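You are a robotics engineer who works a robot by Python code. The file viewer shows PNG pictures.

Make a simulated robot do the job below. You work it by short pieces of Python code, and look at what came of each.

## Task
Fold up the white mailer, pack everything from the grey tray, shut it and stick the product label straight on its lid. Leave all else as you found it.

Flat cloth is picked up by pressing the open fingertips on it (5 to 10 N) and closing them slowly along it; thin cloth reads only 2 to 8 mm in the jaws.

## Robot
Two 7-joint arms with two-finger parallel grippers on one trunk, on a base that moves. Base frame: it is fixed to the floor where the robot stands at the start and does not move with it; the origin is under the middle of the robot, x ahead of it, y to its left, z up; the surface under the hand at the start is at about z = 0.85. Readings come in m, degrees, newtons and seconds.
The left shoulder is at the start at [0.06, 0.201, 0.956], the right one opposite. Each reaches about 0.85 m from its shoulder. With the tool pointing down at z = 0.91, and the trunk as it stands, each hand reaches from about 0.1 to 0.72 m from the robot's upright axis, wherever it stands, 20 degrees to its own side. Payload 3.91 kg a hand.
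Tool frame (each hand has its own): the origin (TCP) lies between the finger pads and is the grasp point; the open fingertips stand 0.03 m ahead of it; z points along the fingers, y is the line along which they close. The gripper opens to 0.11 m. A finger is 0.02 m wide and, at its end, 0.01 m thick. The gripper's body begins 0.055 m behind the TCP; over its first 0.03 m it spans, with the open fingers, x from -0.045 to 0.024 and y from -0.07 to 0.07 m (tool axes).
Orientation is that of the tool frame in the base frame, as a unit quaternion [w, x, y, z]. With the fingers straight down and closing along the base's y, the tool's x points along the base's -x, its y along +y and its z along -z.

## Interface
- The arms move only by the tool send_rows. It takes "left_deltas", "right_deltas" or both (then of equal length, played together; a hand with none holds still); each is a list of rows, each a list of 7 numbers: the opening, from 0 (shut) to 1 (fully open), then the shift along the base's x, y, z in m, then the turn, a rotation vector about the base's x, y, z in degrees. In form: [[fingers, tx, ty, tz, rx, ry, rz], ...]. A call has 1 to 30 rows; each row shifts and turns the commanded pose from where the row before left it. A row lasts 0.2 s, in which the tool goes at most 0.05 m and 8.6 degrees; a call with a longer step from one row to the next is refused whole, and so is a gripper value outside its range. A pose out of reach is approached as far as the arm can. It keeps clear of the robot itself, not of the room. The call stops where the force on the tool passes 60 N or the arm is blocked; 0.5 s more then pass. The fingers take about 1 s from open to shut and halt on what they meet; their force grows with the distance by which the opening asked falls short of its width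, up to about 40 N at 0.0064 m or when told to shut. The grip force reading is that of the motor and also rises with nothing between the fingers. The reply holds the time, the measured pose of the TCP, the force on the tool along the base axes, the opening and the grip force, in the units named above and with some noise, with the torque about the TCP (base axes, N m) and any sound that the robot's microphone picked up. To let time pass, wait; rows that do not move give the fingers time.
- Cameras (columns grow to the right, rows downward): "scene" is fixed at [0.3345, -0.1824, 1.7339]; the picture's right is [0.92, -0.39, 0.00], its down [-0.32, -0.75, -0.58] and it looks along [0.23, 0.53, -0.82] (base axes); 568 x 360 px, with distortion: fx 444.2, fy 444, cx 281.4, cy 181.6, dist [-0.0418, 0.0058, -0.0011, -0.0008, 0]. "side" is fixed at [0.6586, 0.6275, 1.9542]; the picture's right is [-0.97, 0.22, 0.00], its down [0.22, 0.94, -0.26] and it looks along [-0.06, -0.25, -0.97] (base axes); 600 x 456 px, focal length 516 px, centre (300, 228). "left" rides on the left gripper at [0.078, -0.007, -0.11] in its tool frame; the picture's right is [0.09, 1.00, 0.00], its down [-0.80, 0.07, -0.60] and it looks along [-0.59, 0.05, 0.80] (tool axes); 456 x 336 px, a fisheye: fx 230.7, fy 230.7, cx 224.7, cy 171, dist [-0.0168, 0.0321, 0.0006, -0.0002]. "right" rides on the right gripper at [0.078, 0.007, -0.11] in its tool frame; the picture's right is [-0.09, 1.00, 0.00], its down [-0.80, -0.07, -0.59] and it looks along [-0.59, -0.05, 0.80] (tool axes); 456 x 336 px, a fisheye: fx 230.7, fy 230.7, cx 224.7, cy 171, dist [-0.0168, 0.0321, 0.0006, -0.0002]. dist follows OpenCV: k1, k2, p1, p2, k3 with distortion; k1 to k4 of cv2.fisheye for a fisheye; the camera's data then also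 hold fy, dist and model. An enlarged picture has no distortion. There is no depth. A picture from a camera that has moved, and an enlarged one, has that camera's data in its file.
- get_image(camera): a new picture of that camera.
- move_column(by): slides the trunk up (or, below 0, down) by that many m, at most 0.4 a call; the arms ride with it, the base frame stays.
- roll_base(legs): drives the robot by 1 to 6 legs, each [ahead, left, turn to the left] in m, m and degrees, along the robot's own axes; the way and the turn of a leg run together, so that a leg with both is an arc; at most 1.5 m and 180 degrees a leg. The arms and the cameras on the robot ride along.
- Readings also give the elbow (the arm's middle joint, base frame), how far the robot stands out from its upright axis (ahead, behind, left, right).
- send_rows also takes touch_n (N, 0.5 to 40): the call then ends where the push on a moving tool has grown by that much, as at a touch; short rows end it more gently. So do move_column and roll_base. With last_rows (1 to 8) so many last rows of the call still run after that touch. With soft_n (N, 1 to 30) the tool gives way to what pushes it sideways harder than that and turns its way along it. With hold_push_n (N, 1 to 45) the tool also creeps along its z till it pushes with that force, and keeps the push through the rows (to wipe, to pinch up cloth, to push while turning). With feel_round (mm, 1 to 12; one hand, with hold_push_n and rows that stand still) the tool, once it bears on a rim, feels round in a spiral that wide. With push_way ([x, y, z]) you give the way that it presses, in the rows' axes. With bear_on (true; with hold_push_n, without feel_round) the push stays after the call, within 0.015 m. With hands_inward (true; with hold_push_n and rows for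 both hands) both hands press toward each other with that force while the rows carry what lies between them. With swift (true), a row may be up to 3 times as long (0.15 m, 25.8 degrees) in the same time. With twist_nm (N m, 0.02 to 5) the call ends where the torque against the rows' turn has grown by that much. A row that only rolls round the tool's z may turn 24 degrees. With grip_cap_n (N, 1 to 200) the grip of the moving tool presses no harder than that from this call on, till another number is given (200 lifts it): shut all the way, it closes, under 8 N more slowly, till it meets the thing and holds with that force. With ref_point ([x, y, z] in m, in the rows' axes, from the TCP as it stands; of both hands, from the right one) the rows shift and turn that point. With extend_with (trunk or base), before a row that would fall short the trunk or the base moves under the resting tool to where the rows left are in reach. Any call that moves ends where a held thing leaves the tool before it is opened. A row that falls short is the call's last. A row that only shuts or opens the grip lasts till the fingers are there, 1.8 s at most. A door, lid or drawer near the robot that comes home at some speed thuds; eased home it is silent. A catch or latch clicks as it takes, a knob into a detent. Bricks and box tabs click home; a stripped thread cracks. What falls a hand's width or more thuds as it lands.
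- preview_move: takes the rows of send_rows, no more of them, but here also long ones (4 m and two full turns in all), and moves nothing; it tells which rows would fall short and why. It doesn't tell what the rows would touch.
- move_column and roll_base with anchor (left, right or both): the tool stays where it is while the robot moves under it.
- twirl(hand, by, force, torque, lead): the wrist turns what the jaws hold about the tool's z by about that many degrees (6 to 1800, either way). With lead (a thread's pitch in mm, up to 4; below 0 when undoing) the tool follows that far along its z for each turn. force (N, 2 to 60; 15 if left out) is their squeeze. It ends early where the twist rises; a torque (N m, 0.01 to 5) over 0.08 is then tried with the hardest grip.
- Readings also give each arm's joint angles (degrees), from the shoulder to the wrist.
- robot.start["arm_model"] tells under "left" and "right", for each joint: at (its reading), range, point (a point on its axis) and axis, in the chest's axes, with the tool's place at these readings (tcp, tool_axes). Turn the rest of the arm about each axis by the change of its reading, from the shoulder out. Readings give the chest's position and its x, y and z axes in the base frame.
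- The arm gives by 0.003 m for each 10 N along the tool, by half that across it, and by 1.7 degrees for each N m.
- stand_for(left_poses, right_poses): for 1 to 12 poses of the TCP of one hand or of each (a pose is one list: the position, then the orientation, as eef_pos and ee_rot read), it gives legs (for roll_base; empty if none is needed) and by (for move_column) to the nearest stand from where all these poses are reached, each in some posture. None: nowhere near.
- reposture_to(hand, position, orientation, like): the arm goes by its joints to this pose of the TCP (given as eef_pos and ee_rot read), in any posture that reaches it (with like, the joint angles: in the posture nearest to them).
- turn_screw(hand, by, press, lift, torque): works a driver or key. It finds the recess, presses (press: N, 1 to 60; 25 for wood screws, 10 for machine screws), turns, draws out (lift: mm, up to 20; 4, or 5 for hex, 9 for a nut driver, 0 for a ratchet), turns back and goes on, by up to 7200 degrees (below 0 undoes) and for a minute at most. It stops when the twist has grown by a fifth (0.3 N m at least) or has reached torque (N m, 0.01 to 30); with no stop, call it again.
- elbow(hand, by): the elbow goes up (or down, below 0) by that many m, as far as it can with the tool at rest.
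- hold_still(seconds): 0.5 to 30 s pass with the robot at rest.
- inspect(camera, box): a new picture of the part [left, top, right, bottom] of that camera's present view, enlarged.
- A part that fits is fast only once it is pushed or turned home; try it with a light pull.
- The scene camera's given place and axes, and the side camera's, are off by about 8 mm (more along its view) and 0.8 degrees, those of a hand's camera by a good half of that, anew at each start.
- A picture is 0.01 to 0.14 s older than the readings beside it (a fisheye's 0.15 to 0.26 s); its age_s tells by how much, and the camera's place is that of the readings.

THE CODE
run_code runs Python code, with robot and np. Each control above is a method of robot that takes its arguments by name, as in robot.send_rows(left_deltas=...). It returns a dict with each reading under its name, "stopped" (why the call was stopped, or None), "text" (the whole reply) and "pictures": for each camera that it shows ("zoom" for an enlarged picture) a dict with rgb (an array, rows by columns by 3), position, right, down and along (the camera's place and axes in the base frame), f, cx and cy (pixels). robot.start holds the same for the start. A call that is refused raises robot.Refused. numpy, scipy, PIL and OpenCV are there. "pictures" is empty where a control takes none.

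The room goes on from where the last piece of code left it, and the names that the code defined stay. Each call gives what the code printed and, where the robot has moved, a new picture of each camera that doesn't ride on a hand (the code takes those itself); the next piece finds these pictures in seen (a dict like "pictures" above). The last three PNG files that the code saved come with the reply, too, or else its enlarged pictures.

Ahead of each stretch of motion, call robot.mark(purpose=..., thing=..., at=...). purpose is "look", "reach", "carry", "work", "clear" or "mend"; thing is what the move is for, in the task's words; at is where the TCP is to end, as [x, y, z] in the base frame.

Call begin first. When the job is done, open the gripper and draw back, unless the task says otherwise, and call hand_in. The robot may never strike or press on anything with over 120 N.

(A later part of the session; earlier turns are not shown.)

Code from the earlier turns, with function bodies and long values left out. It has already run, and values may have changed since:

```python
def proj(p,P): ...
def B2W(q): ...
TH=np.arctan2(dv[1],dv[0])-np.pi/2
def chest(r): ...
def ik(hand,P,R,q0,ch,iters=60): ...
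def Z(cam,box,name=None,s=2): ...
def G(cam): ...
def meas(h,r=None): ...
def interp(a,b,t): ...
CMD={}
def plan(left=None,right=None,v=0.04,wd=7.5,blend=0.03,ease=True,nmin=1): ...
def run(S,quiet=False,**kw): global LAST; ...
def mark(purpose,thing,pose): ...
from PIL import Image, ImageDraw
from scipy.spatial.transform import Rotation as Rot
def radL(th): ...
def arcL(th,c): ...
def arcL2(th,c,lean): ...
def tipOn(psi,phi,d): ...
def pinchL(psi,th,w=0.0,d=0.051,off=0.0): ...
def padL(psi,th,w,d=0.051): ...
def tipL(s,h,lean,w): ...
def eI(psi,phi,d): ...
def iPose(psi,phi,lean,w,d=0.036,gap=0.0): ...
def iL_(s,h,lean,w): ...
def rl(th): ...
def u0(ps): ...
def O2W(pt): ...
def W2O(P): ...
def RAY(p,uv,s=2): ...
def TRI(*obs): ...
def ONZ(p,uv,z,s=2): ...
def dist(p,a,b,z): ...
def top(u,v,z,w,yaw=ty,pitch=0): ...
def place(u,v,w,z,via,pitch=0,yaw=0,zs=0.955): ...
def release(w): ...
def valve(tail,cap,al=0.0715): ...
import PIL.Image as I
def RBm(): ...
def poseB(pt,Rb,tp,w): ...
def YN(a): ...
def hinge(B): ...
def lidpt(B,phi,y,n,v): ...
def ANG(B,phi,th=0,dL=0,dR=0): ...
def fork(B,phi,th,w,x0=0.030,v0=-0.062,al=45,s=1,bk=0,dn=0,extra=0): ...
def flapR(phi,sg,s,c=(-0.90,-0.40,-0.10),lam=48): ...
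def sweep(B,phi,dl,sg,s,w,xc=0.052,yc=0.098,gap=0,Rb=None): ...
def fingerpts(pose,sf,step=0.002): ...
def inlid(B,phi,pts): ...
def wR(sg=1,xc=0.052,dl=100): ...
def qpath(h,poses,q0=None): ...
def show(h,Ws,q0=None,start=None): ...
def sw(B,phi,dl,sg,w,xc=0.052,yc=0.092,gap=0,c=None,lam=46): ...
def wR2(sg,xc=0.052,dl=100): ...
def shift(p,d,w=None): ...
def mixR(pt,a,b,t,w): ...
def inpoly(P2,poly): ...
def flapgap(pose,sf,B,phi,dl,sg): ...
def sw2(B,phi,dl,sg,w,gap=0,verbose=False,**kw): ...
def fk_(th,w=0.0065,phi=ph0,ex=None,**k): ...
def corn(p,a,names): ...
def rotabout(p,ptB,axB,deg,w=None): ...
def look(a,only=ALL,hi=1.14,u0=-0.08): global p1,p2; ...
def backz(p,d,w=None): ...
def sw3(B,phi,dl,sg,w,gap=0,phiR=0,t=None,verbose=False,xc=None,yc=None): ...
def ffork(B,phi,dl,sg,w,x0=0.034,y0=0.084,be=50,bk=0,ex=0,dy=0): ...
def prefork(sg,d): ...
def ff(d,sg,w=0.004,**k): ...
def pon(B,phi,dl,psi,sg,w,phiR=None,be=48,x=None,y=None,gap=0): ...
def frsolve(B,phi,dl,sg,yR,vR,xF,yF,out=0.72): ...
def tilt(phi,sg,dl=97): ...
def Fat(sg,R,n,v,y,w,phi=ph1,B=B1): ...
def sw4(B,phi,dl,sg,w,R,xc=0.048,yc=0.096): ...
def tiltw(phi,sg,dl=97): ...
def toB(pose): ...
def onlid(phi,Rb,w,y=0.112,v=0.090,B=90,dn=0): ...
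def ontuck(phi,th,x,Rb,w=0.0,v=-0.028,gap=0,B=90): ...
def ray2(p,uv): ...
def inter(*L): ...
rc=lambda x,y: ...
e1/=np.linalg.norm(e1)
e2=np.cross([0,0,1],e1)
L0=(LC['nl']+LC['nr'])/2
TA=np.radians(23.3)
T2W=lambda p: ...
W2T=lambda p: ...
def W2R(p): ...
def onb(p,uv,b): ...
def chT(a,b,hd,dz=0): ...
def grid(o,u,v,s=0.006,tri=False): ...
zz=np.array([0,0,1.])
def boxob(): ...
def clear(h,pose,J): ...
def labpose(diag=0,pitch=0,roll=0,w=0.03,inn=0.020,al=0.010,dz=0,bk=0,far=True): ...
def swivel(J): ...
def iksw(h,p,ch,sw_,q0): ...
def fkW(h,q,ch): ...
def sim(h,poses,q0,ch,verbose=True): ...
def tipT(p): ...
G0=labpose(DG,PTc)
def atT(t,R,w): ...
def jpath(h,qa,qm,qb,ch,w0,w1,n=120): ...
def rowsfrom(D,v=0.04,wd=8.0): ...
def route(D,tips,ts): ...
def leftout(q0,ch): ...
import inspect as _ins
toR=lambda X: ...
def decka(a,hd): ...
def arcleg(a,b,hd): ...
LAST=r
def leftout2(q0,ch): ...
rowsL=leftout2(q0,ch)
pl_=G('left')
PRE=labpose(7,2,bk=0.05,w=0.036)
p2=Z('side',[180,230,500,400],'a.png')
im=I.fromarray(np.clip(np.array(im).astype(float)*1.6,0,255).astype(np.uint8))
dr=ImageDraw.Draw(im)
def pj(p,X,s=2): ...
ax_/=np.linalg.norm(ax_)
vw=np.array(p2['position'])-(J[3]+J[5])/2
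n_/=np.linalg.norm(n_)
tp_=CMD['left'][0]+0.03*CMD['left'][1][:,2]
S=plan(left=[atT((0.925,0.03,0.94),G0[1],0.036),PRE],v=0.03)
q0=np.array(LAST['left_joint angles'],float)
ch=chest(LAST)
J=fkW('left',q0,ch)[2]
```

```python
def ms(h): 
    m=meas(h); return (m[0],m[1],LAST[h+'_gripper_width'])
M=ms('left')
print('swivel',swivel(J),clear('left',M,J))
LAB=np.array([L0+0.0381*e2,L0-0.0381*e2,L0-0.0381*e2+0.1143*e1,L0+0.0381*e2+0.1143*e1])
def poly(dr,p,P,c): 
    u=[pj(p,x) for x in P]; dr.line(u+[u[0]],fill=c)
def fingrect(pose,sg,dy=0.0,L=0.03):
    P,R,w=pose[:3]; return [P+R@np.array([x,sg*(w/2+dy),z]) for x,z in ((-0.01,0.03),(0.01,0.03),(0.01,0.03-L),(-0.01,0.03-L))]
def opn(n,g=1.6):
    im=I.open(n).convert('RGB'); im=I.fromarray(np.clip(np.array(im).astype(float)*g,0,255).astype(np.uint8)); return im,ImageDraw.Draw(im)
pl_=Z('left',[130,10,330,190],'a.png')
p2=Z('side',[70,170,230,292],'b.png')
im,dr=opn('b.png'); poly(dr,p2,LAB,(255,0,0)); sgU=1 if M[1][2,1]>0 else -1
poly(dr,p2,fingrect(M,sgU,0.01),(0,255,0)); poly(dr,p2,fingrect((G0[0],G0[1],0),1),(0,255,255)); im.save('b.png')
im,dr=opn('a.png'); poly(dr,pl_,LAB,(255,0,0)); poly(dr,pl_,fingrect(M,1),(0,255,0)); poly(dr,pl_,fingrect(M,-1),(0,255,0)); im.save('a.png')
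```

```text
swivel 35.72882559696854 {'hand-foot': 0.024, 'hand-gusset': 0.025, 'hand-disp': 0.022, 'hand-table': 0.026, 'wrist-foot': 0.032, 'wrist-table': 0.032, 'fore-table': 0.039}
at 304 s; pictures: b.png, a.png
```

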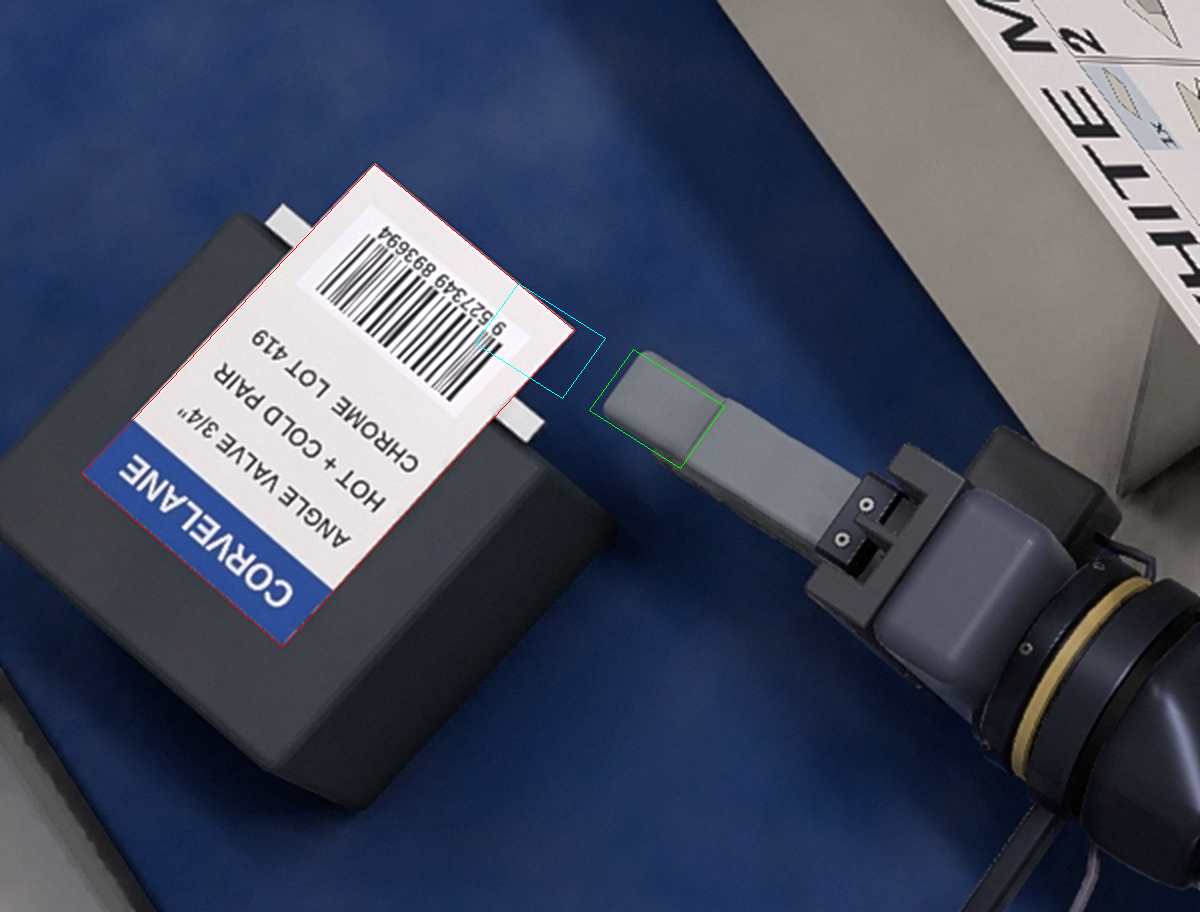

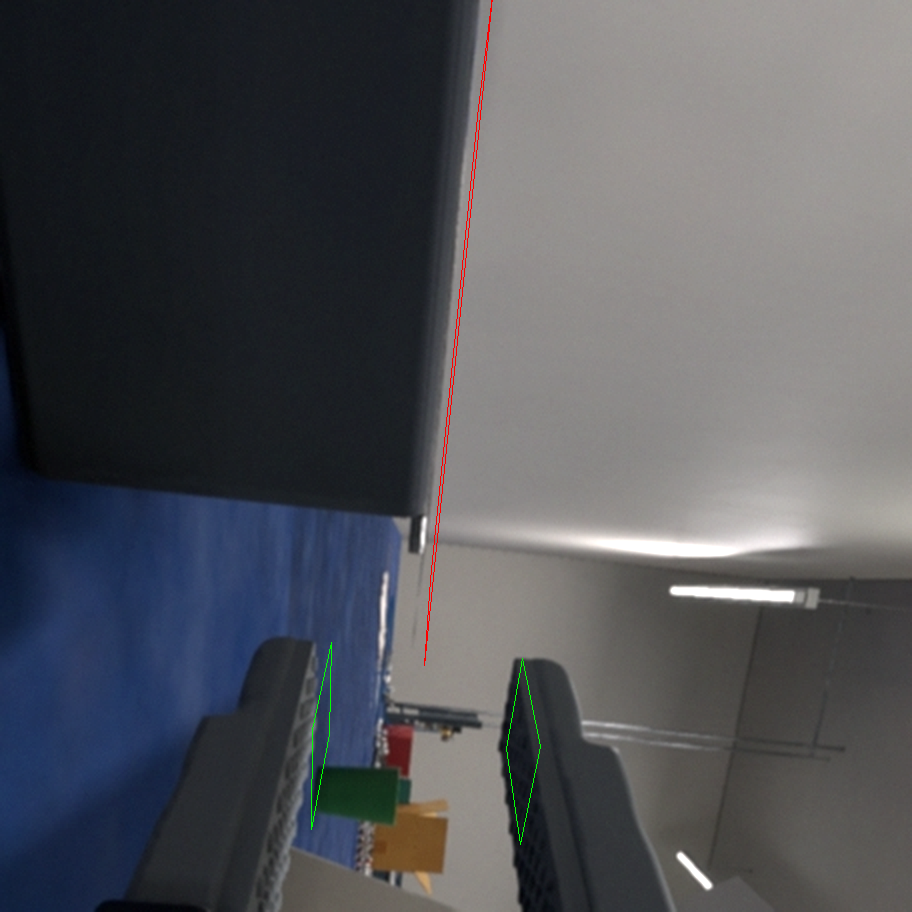

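```python
GP=labpose(7,2,inn=0.023,al=0.0105,w=0.024)
def rotW(p,pt,ax,deg,d=(0,0,0)):
    Rm=Rot.from_rotvec(np.array(ax)*np.radians(deg)).as_matrix(); return (pt+Rm@(p[0]-pt)+np.array(d),Rm@p[1],p[2])
FE=L0+0.1143*e1
Gc=(GP[0],GP[1],0.0)
pe=[rotW(Gc,FE,e2,t) for t in (5,10,15,20)]
print([np.round(p[0]-Gc[0],4) for p in pe])
qe=sim('left',[GP]+pe+[(pe[-1][0]+[0,0,0.02],pe[-1][1],0)],q0,ch)
```

```text
[array([0.0004, 0.0003, 0.0094]), array([0.0014, 0.0011, 0.0186]), array([0.0031, 0.0024, 0.0278]), array([0.0054, 0.0042, 0.0367])]
0 [ 0.949 -0.13   0.925] [ 32  85  16  35  84  47 133] 0.0 sw 35
1 [ 0.949 -0.13   0.934] [ 32  83  15  37  84  47 138] 0.0 sw 34
2 [ 0.95  -0.13   0.943] [ 31  82  15  38  83  46 145] 0.0 sw 34
3 [ 0.952 -0.129  0.952] [ 31  80  14  38  83  46 151] 0.0 sw 33
4 [ 0.955 -0.129  0.961] [ 30  79  13  38  82  46 158] 0.0 sw 32
5 [ 0.955 -0.129  0.981] [ 30  76  13  41  82  45 159] 0.0 sw 31
{'hand-foot': (0.031, 0), 'hand-gusset': (0.027, 0), 'hand-disp': (0.004, 1), 'hand-table': (0.026, 0), 'wrist-foot': (0.031, 0), 'wrist-gusset': (0.03, 0), 'wrist-table': (0.032, 0), 'fore-sheet': (0.015, 5), 'fore-foot': (0.036, 0), 'fore-table': (0.039, 0)}
at 304 s; pictures: none, as the robot has not moved
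```

```python
GP=labpose(7,2,inn=0.023,al=0.0105,w=0.022,dz=0.001); Gc=(GP[0],GP[1],0.0)
mark('reach','product label',GP)
S=plan(left=[GP],v=0.02); S['left']=list(S['left'])+[GP,Gc]
run(S)
M=ms('left'); print(LAST['text'][:400])
pl_=Z('left',[130,10,330,190],'a.png')
p2=Z('side',[70,170,290,340],'b.png')
im,dr=opn('b.png'); poly(dr,p2,LAB,(255,0,0)); poly(dr,p2,fingrect(M,1,0.01),(0,255,0)); im.save('b.png')
im,dr=opn('a.png'); im.save('a.png')
```

```text
t 305.5 stopped: None | left joints allow a turn about the tool's z of: [310.0, -40.0]
left tipB [ 0.4201 -0.407   0.9252] F [1.4 0.6 1.5] T [-0.09 -0.1  -0.17] w 0.0 gf 39.9 err mm [ 0.5  0.  -1.2] 0.3deg elb [ 0.144 -0.029  1.112] q [ 32  85  16  36  84  48 133]
t: 305.5
left_eef_pos: [0.9023, 0.2771, 0.9262]
left_ee_rot: [0.643, 0.664, 0.275, 0.263]
left_contact_force: [0.9, 1.2, 1.5]
left_mean force: [0.06, 0.0, 0.22]
left_wrist_torque: [-0.03, -0.13, -0.17]
left_gripper_width: 0.0
left_finger_force: 39.9
left_joint angles: [32.0, 84.6, 16.2, 36.0, 83.7, 47.6, 132.8]
left_elbow: [0.5021, 0.4604, 1.1118]
right_eef_pos: [0.2992, 0.013, 1.1702]
right_ee_ro
at 306 s; pictures: scene, side, b.png, a.png
```

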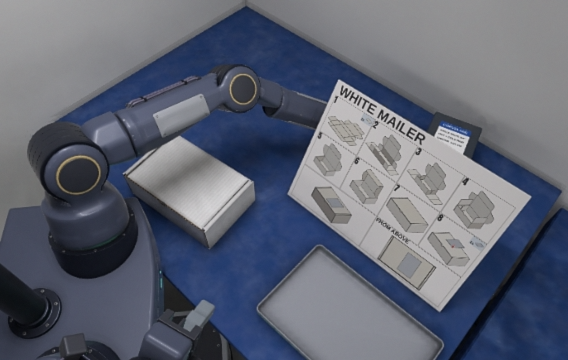

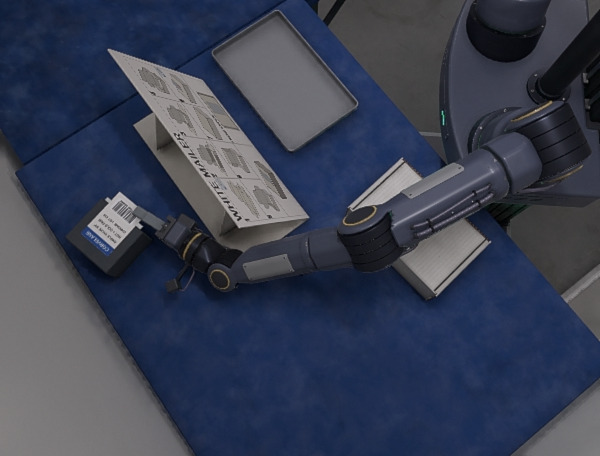

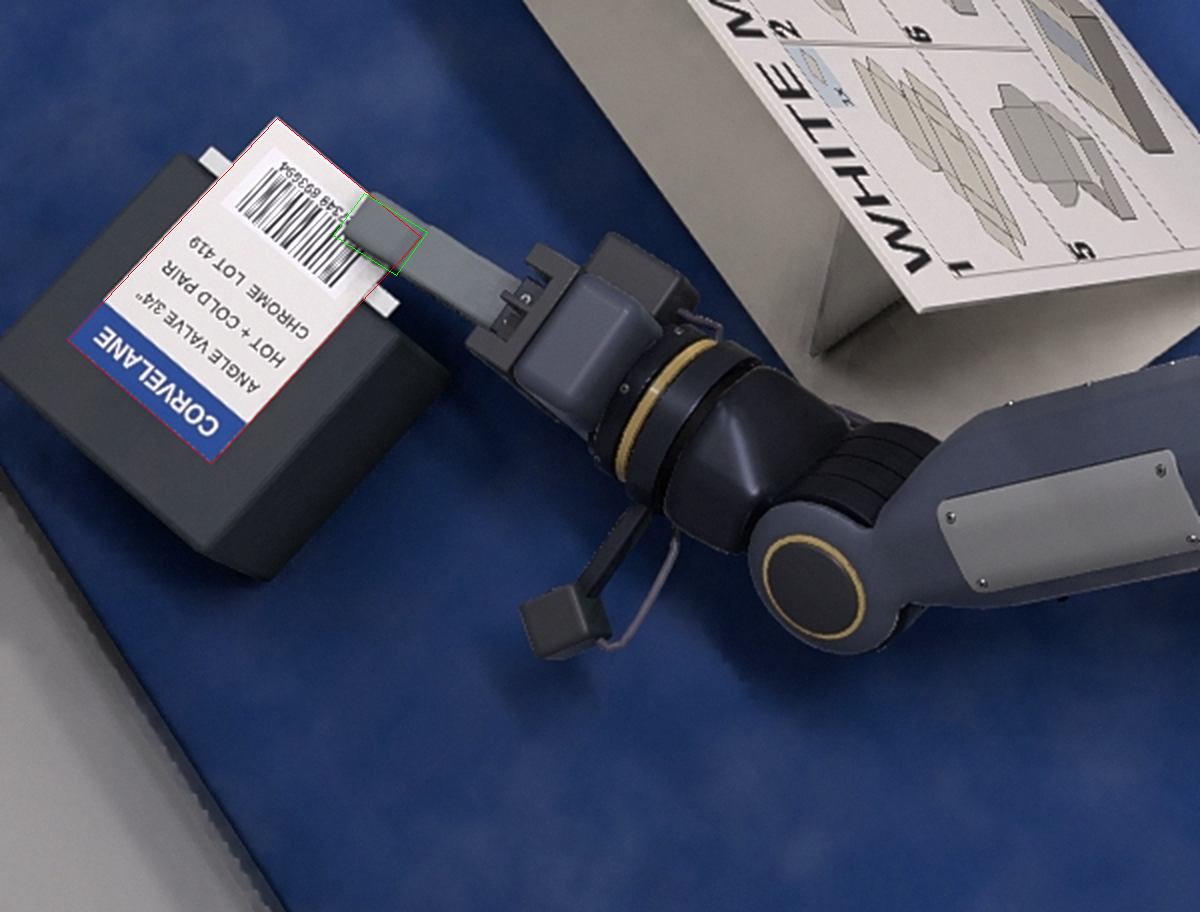

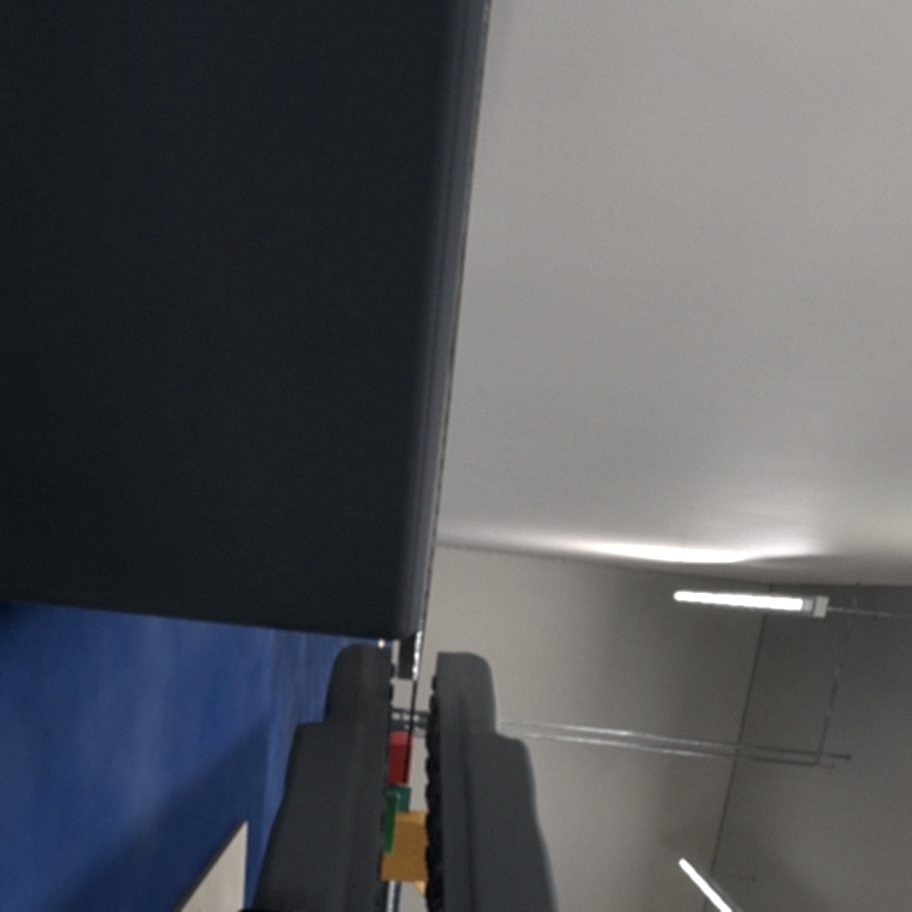

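```python
pl_=Z('left',[130,10,330,190],'c.png')
Mg=ms('left')
# label corners in the tool frame at the pinch
LABt=(LAB-Mg[0])@Mg[1]; print(np.round(LABt,4))
pe=[rotW(Gc,FE,e2,t) for t in (1,2.5,4.5,7,9.5,11.5,12.5)]
mark('work','product label',pe[-1])
run({'left':pe},touch_n=8)
M=ms('left')
pl_=Z('left',[100,0,360,220],'a.png')
p2=Z('side',[70,170,230,292],'b.png')
LW=lambda M:M[0]+LABt@M[1].T
im,dr=opn('b.png'); poly(dr,p2,LW(M),(255,0,0)); im.save('b.png')
im,dr=opn('a.png'); poly(dr,pl_,LW(M),(255,0,0)); im.save('a.png')
```

```text
[[-0.0081 -0.0006  0.0058]
 [-0.0173  0.0019  0.0814]
 [ 0.0961  0.0029  0.0953]
 [ 0.1054  0.0003  0.0197]]
t 307.9 stopped: None | left joints allow a turn about the tool's z of: [320.0, -20.0]
left tipB [ 0.4218 -0.4061  0.9482] F [-0.2 -0.4 -0.5] T [ 0.   -0.01 -0.02] w 0.0 gf 38.9 err mm [-0.4  0.4 -0.6] 0.2deg elb [ 0.145 -0.024  1.138] q [ 31  80  15  39  83  46 147]
at 308 s; pictures: scene, side, c.png, b.png, a.png
```

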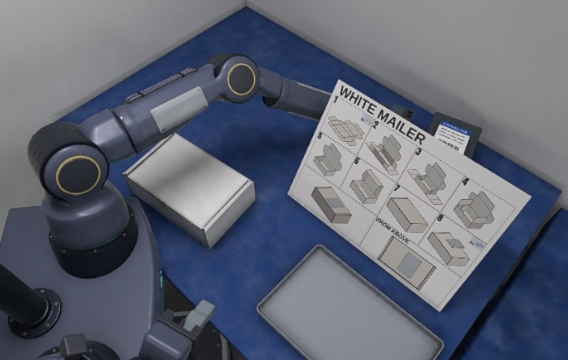

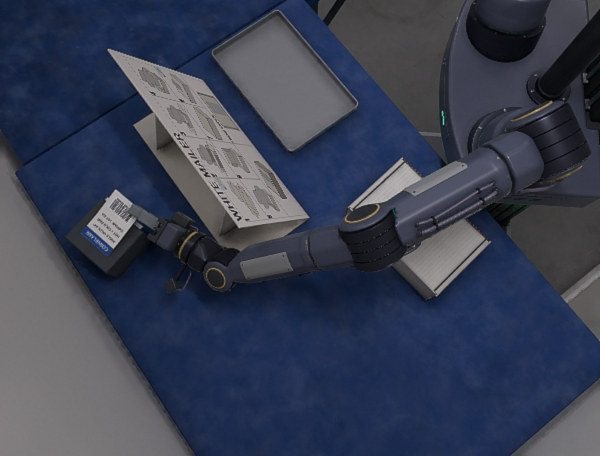

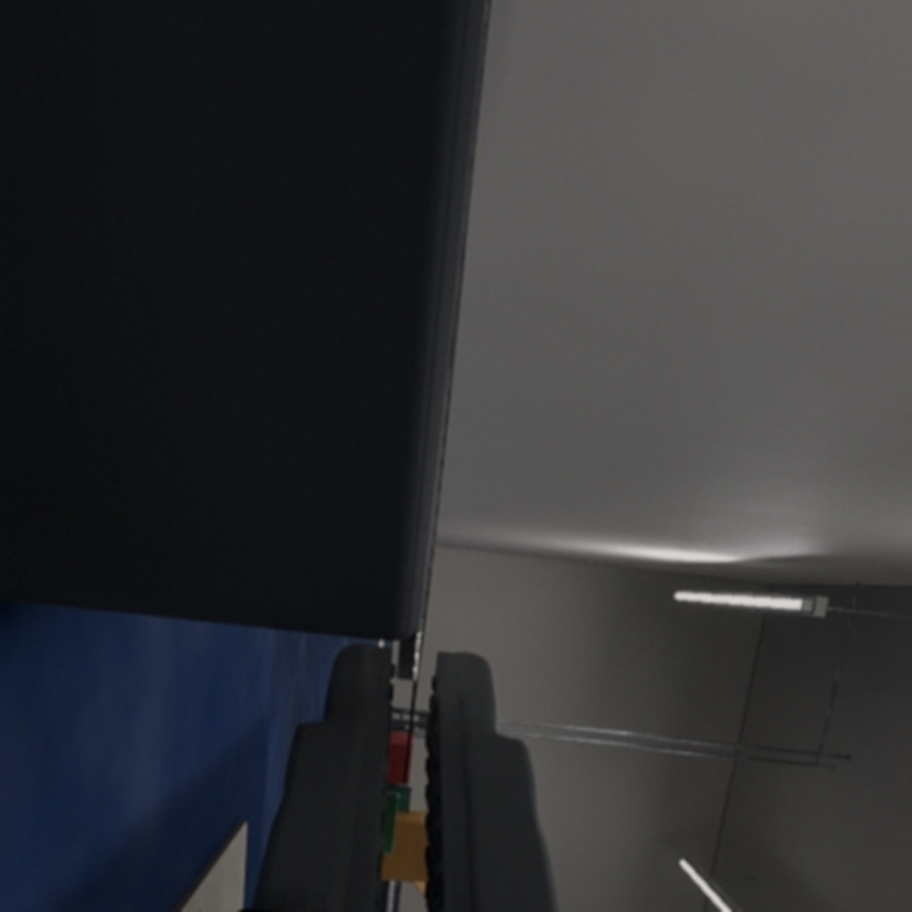

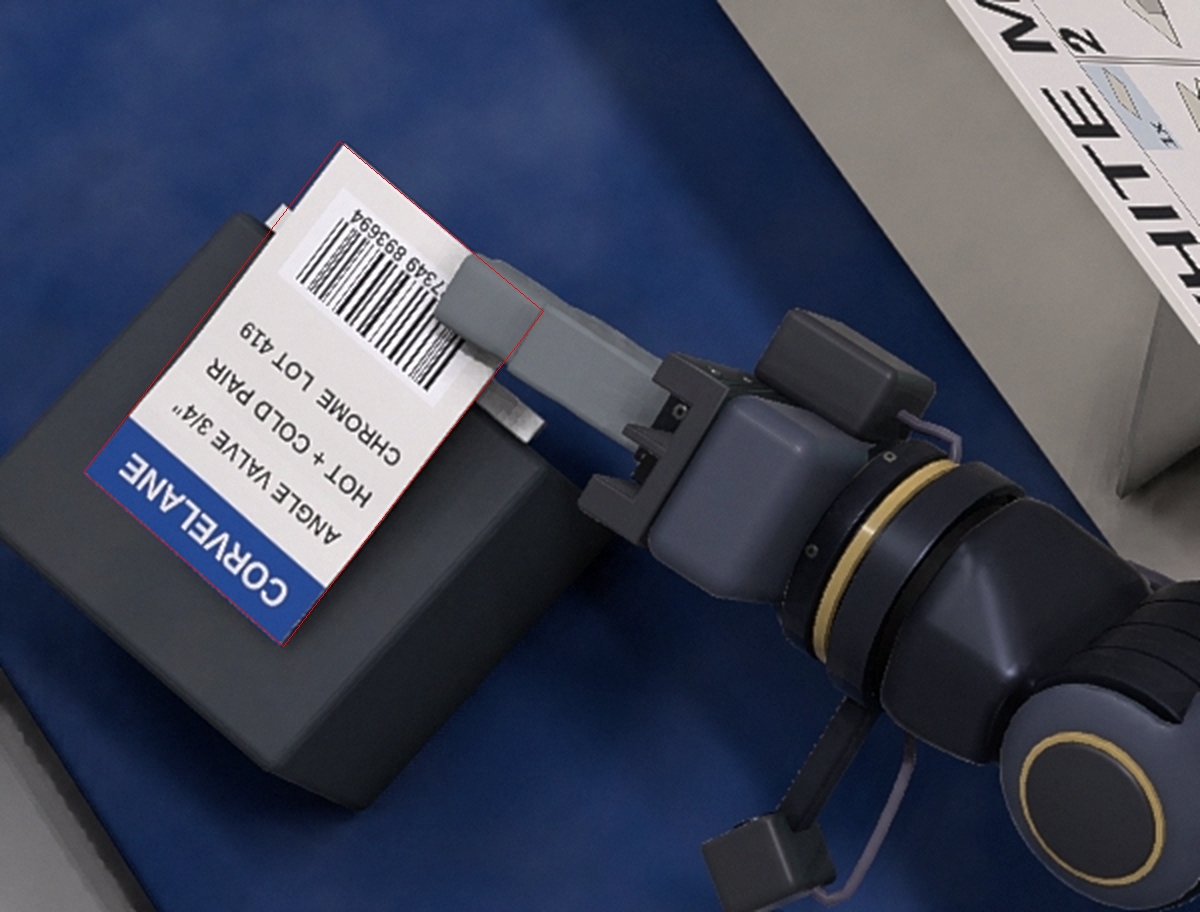

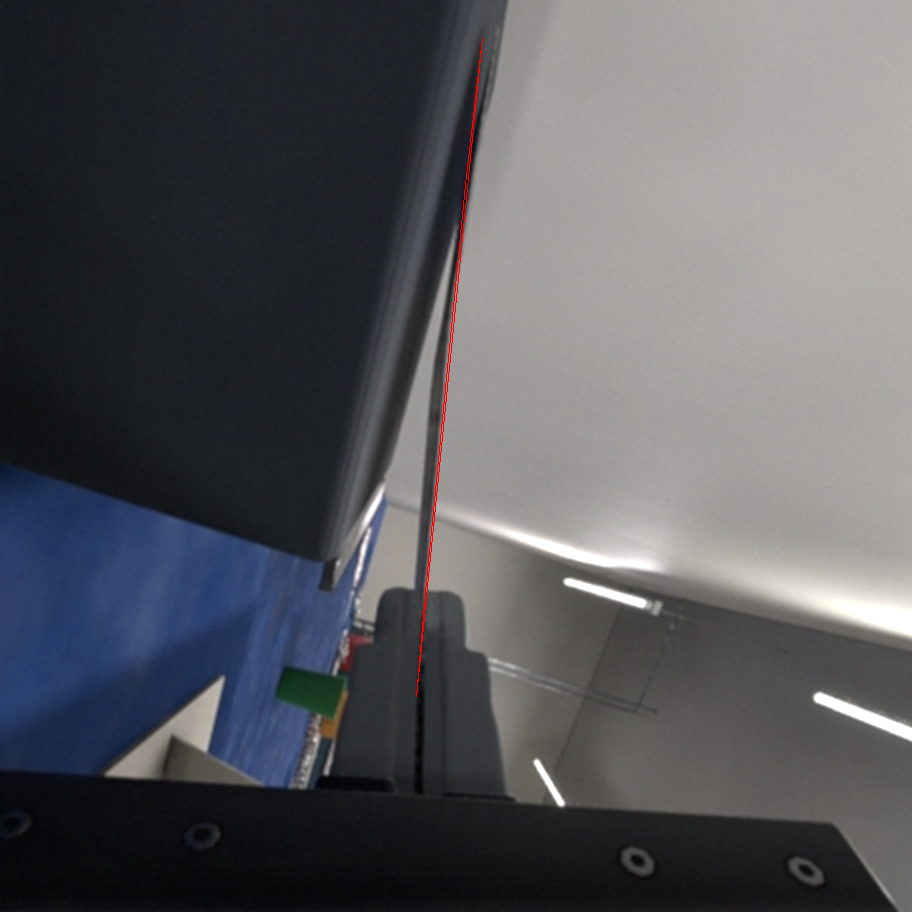

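```python
c0_=CMD['left']
up1=rotW(c0_,c0_[0]+0.03*c0_[1][:,2],e2,-2,d=np.array([0,0,0.022])+0.003*e2)
up2=rotW(c0_,c0_[0]+0.03*c0_[1][:,2],e2,-5,d=np.array([0,0,0.045])-0.025*c0_[1][:,2])
S=plan(left=[up1,up2],v=0.012)
q0=np.array(LAST['left_joint angles'],float); ch=chest(LAST); qe=sim('left',S['left'],q0,ch,False)
mark('carry','product label',up2)
run(S)
M=ms('left')
pl_=Z('left',[100,0,360,220],'a.png')
p2=Z('side',[70,170,230,292],'b.png')
p1=Z('scene',[380,70,500,160],'c.png')
im,dr=opn('b.png'); poly(dr,p2,LW(M),(255,0,0)); im.save('b.png')
im,dr=opn('a.png'); poly(dr,pl_,LW(M),(255,0,0)); im.save('a.png')
im,dr=opn('c.png',1.2); poly(dr,p1,LW(M),(255,0,0)); im.save('c.png')
```

```text
{'hand-gusset': (0.035, 0), 'hand-disp': (0.014, 0), 'fore-sheet': (0.019, 1)}
t 309.5 stopped: None | left joints allow a turn about the tool's z of: [310.0, -30.0]
left tipB [ 0.4151 -0.3828  0.9942] F [ 0.9 -0.2 -0.6] T [ 0.02 -0.02 -0.02] w 0.0 gf 39.3 err mm [-0.3 -0.3 -1.1] 0.3deg elb [0.149 0.005 1.187] q [ 34  71  18  52  85  45 138]
at 310 s; pictures: scene, side, b.png, a.png, c.png
```

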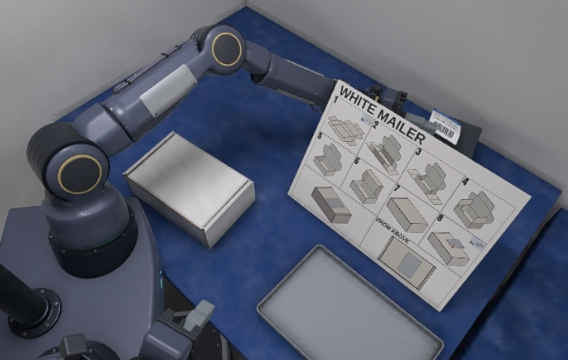

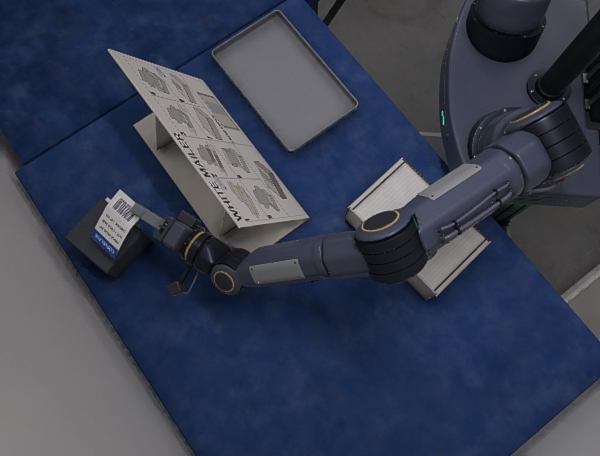

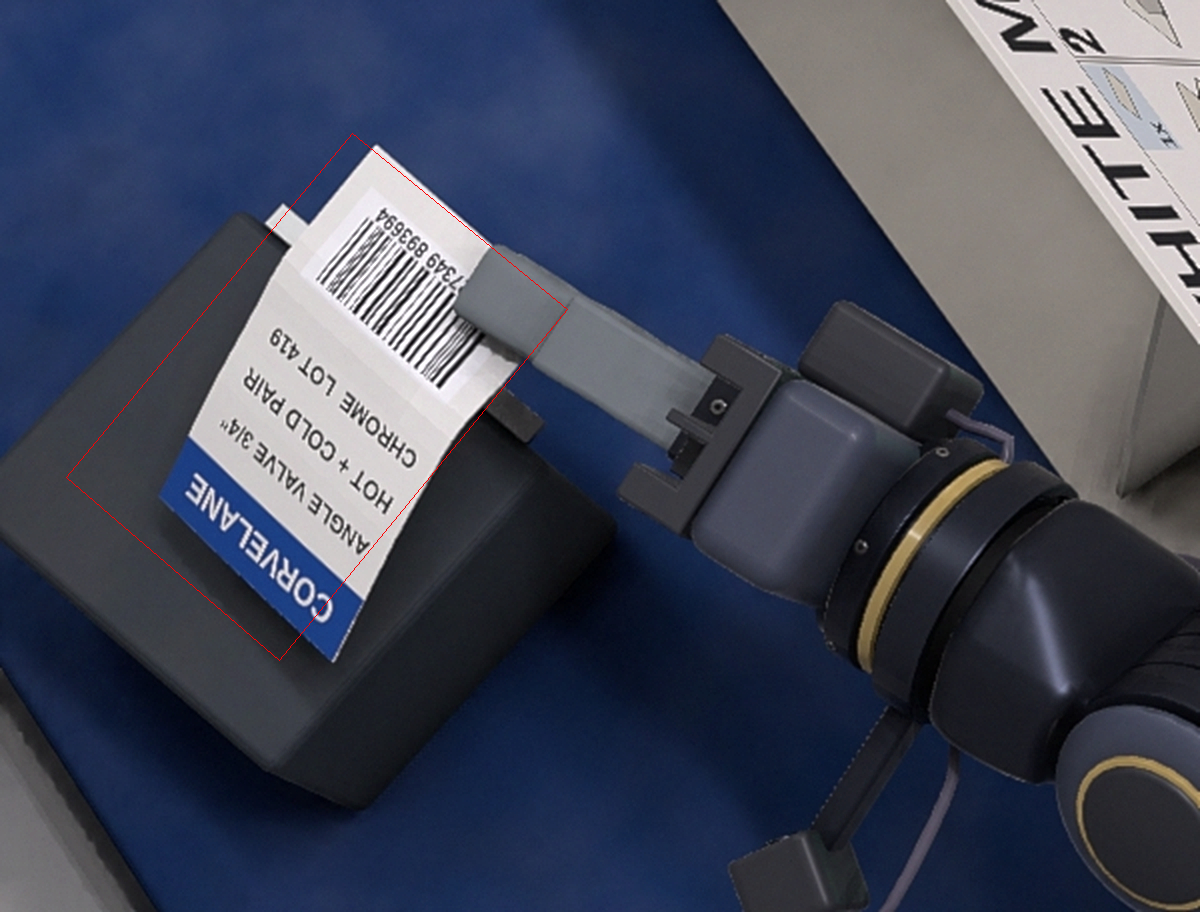

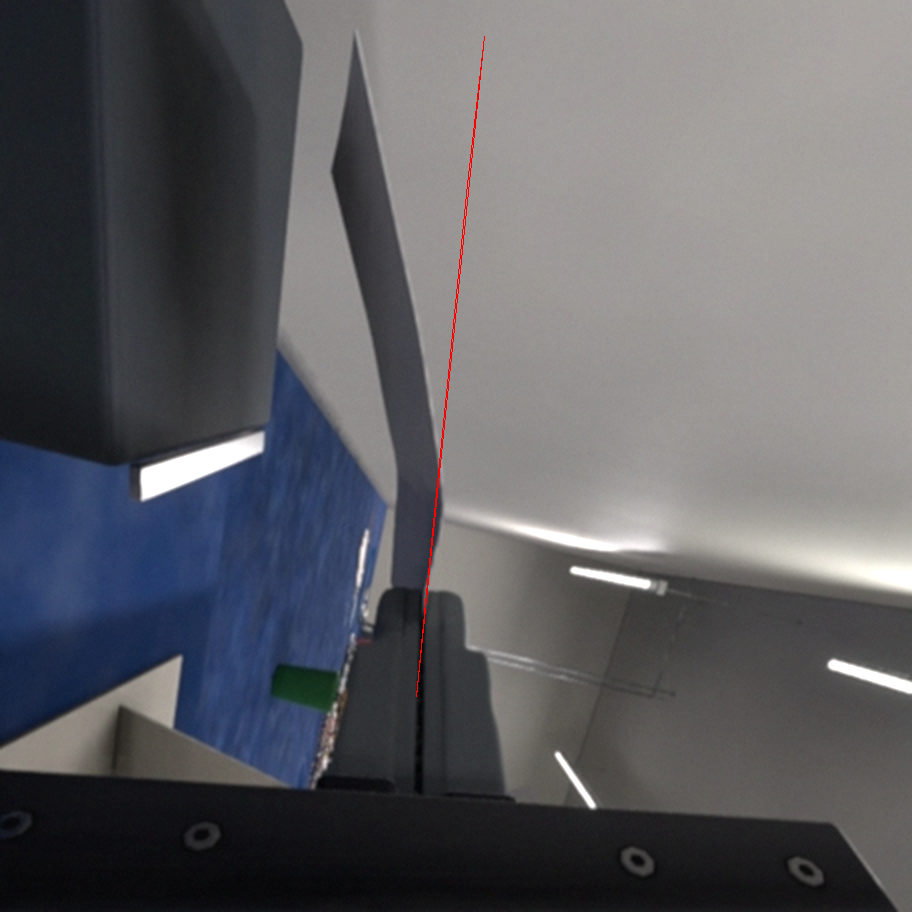

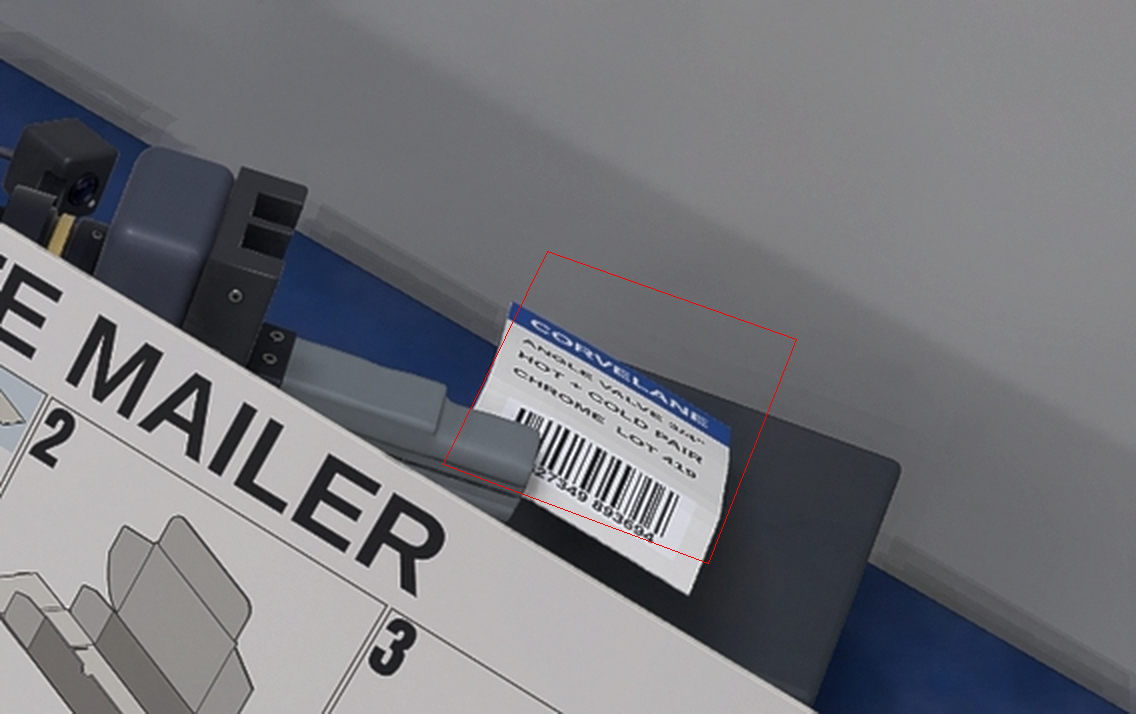

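```python
obsL={'NR':((376,145),(691,596)),'FR':((160,497),(731,432)),'FL':((335,662),(511,300)),'HR':((190,437),(730,447)),'HL':((363,600),(507,318))}
CO={}
for k,(a,b) in obsL.items():
    X,res=TRI((p2,a),(p1,b)); CO[k]=X; print(k,np.round(X,4),round(res,4),'tool',np.round((X-M[0])@M[1],4),'e',np.round([(X-L0)@e1,(X-L0)@e2,X[2]-L0[2]],4))
print(np.round([[(X-L0)@e1,(X-L0)@e2,X[2]-L0[2]] for X in LW(M)],4))
print(np.linalg.norm(CO['FR']-CO['FL']),np.linalg.norm(CO['FR']-CO['NR']))
p2=Z('side',[90,185,165,255],'b.png'); im,dr=opn('b.png',1.5); im.save('b.png')
p1=Z('scene',[415,100,470,150],'c.png')
```

```text
NR [0.9301 0.2255 0.9833] 0.0002 tool [-0.0174 -0.0107  0.0813] e [-0.0023 -0.013   0.0579]
FR [1.0107 0.2949 0.9458] 0.0001 tool [ 0.0927 -0.0332  0.0905] e [ 0.1039 -0.0075  0.0204]
FL [0.9659 0.3551 0.9644] 0.0002 tool [ 0.1011 -0.0172  0.0154] e [0.1053 0.0675 0.039 ]
HR [0.9974 0.2837 0.9562] 0.0004 tool [ 0.0742 -0.0253  0.0886] e [ 0.0866 -0.0082  0.0308]
HL [0.9536 0.3431 0.973 ] 0.0001 tool [ 0.083  -0.011   0.0148] e [0.0883 0.0656 0.0476]
[[-0.0008  0.0627  0.0705]
 [-0.0005 -0.0135  0.0703]
 [ 0.1128 -0.013   0.0554]
 [ 0.1125  0.0632  0.0556]]
0.07729018239783789 0.11277993346709997
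at 310 s; pictures: b.png, c.png
```

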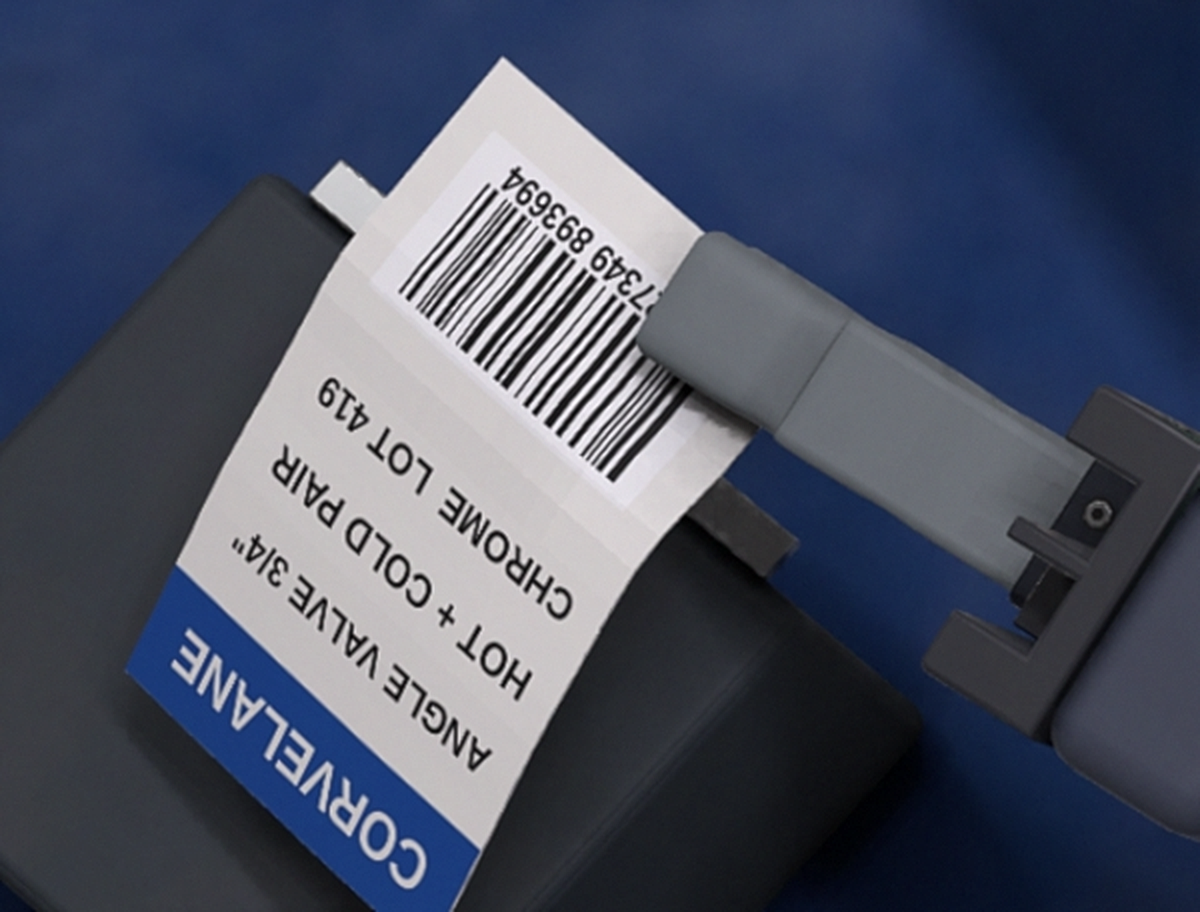

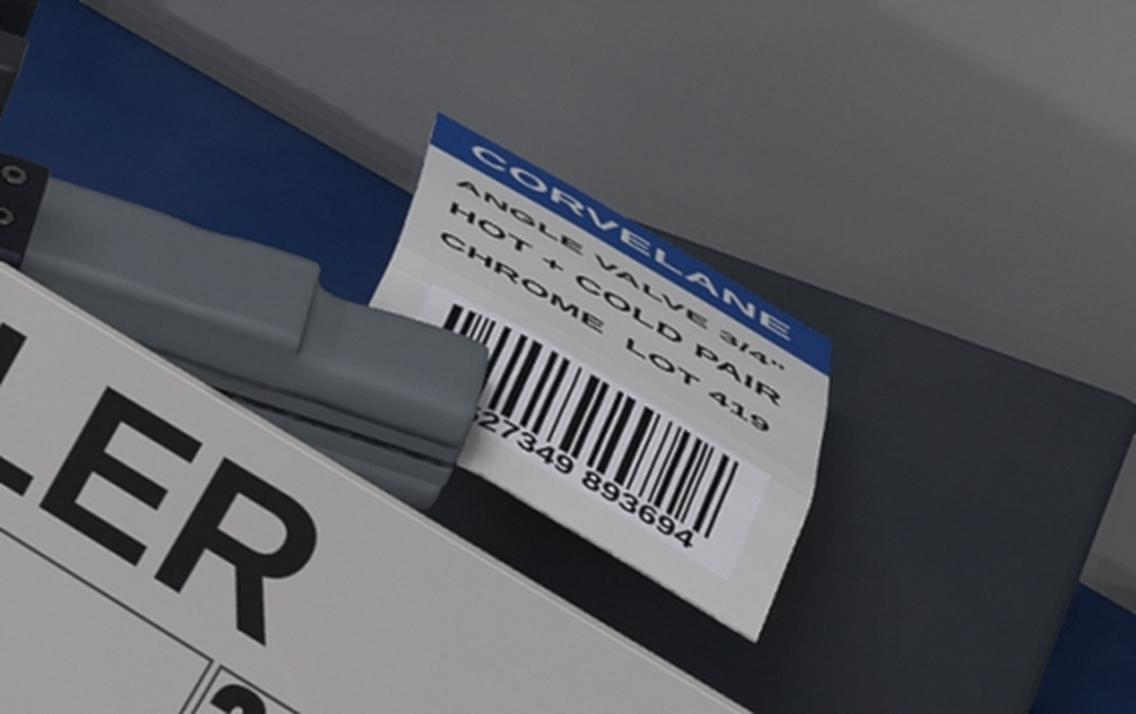

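```python
def frameT(yaw,pitch=0,roll=0):
    # label frame: l along the label (to the header), w to its left, n up
    R=Rot.from_rotvec([0,0,TA+np.radians(yaw)]).as_matrix()@Rot.from_rotvec([0,np.radians(pitch),0]).as_matrix()@Rot.from_rotvec([np.radians(roll),0,0]).as_matrix()
    return R
E0=np.stack([e1,e2,zz],1)
RLl=E0.T@Mg[1]; PLl=E0.T@(Mg[0]-L0)   # left tool in the (unsagged) label frame
def leftat(N,F,w=0.0): return (N+F@PLl,F@RLl,w)
def rightat(N,F,w,depth=0.025,side=0.0,cam=-1,dn=0.0):
    z=F[:,0]; x=cam*F[:,1]; R=np.stack([x,np.cross(z,x),z],1); return (N+(depth-0.03)*z+side*F[:,1]+dn*F[:,2],R,w)
thT=np.degrees(TH-TA); print(thT)
qR0=np.array(LAST['right_joint angles'],float); qL0=np.array(LAST['left_joint angles'],float)
def chase(h,poses,q,ch,n=16,start=None):
    prev=fkW(h,q,ch)[:2]+(0,) ; qs=[]
    for p in poses:
        for t in np.linspace(0,1,n+1)[1:]:
            pp=interp(prev,p,t); res=ik(h,pp[0],pp[1],q,ch); q=res[0]
        qs.append((np.round(q).astype(int).tolist(),round(float(res[1]),4))); prev=p
    return qs,q
Nf=B2W([-0.057,-0.0195,0.9305]); print('final near edge T',W2T(Nf))
for back,left_,hd in [(0.22,0,-40.8),(0.25,0,-40.8),(0.22,-0.05,-40.8),(0.2,0,-25)]:
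    t=np.radians(-40.8); a_=0.1317-back*np.cos(t)-left_*np.sin(t); b_=0.1603-back*np.sin(t)+left_*np.cos(t)
    ch2=chT(a_,b_,hd,0.185); print('stand',round(a_,3),round(b_,3),hd)
    for yaw in (5,20):
        N=T2W((0.46,0.235,1.04)); F=frameT(yaw)
        qs,q=chase('left',[atT((0.76,0.28,1.04),G0[1],0),leftat(N,F)],qL0,ch2); print('  L',yaw,qs[-1],np.round(W2T(fkW('left',q,ch2)[2][3]),2))
        for cam in (1,-1):
            qs,q=chase('right',[rightat(N,F,0.03,-0.03,cam=cam),rightat(N,F,0,cam=cam),rightat(Nf+[0,0,0.018],frameT(thT,15),0,cam=cam),rightat(Nf+[0,0,0.018],frameT(thT,15),0,-0.04,cam=cam)],qR0,ch2); print('  R',cam,qs[0],qs[2],qs[3])
```

```text
4.6798465523252855
final near edge T [0.4422 0.217  0.9305]
stand -0.035 0.304 -40.8
  L 5 ([69, 35, 15, 125, 81, 69, 97], 0.0) [0.37 0.57 1.34]
  R 1 ([0, 99, 55, 115, 163, 75, -170], 0.0003) ([1, 103, 53, 105, 163, 64, -171], 0.0359) ([5, 100, 51, 119, 163, 74, -171], 0.0363)
  R -1 ([0, 99, 55, 115, 163, 75, 10], 0.0008) ([11, 117, 65, 105, 163, 62, -15], 0.0336) ([17, 117, 62, 118, 163, 70, -17], 0.0274)
  L 20 ([71, 36, 17, 137, 100, 69, 79], 0.0) [0.36 0.58 1.34]
  R 1 ([-48, 68, -9, 115, 163, 77, -93], 0.0008) ([1, 103, 53, 105, 163, 64, -171], 0.0359) ([5, 100, 51, 119, 163, 74, -171], 0.0363)
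  R -1 ([-29, 68, 12, 115, 158, 70, 68], 0.0) ([11, 117, 65, 105, 163, 62, -15], 0.0336) ([17, 117, 62, 118, 163, 70, -17], 0.0274)
stand -0.058 0.324 -40.8
  L 5 ([65, 37, 17, 121, 83, 67, 99], 0.0) [0.36 0.58 1.34]
  R 1 ([2, 97, 55, 112, 163, 69, -169], 0.0009) ([2, 101, 53, 101, 163, 59, -171], 0.0362) ([6, 98, 51, 116, 163, 68, -171], 0.0377)
  R -1 ([1, 96, 54, 112, 163, 70, 13], 0.0025) ([12, 117, 67, 101, 163, 57, -18], 0.0361) ([19, 117, 65, 115, 163, 65, -20], 0.0326)
  L 20 ([67, 37, 20, 133, 105, 66, 80], 0.0) [0.35 0.59 1.33]
  R 1 ([-55, 70, -20, 111, 163, 77, -81], 0.0001) ([2, 101, 53, 101, 163, 59, -171], 0.0362) ([6, 98, 51, 116, 163, 68, -171], 0.0377)
  R -1 ([-27, 68, 10, 111, 155, 67, 72], 0.0) ([12, 117, 67, 101, 163, 57, -18], 0.0361) ([19, 117, 65, 115, 163, 65, -20], 0.0326)
stand -0.068 0.266 -40.8
  L 5 ([70, 35, 13, 117, 75, 74, 105], 0.0) [0.33 0.54 1.34]
  R 1 ([-121, 117, -80, 109, 163, 40, 14], 0.0341) ([-109, 117, -73, 97, 163, 39, 6], 0.0278) ([-120, 117, -69, 111, 163, 45, 10], 0.0276)
  R -1 ([-5, 107, 61, 106, 163, 72, 4], 0.0001) ([1, 117, 68, 96, 163, 62, -13], 0.0485) ([7, 117, 65, 110, 163, 71, -15], 0.0403)
  L 20 ([74, 34, 15, 129, 92, 71, 89], 0.0) [0.32 0.55 1.35]
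  R 1 ([-35, 71, 12, 107, 163, 67, -111], 0.0016) ([-6, 107, 56, 96, 163, 63, -171], 0.0416) ([-2, 104, 55, 111, 163, 73, -171], 0.0438)
  R -1 ([-33, 72, 15, 107, 163, 66, 66], 0.0) ([1, 117, 68, 96, 163, 62, -13], 0.0485) ([7, 117, 65, 110, 163, 71, -15], 0.0403)
stand -0.02 0.291 -25
  L 5 ([51, 42, 19, 121, 82, 60, 99], 0.0) [0.35 0.61 1.32]
  R 1 ([-126, 117, -70, 129, 163, 45, 19], 0.0618) ([-109, 117, -67, 118, 163, 48, 7], 0.0432) ([-124, 117, -61, 131, 163, 50, 16], 0.0594)
  R -1 ([9, 95, 51, 126, 163, 92, 11], 0.0001) ([27, 117, 62, 116, 163, 74, -15], 0.0093) ([30, 117, 57, 129, 162, 84, -16], 0.0001)
  L 20 ([54, 43, 23, 133, 106, 60, 76], 0.0) [0.35 0.62 1.31]
  R 1 ([-18, 64, 12, 127, 163, 83, -118], 0.0016) ([15, 101, 51, 117, 163, 78, -171], 0.0283) ([17, 100, 49, 129, 163, 90, -171], 0.0244)
  R -1 ([-17, 64, 13, 127, 163, 83, 61], 0.0008) ([27, 117, 62, 116, 163, 74, -15], 0.0093) ([30, 117, 57, 129, 162, 84, -16], 0.0001)
at 310 s; pictures: none, as the robot has not moved
```

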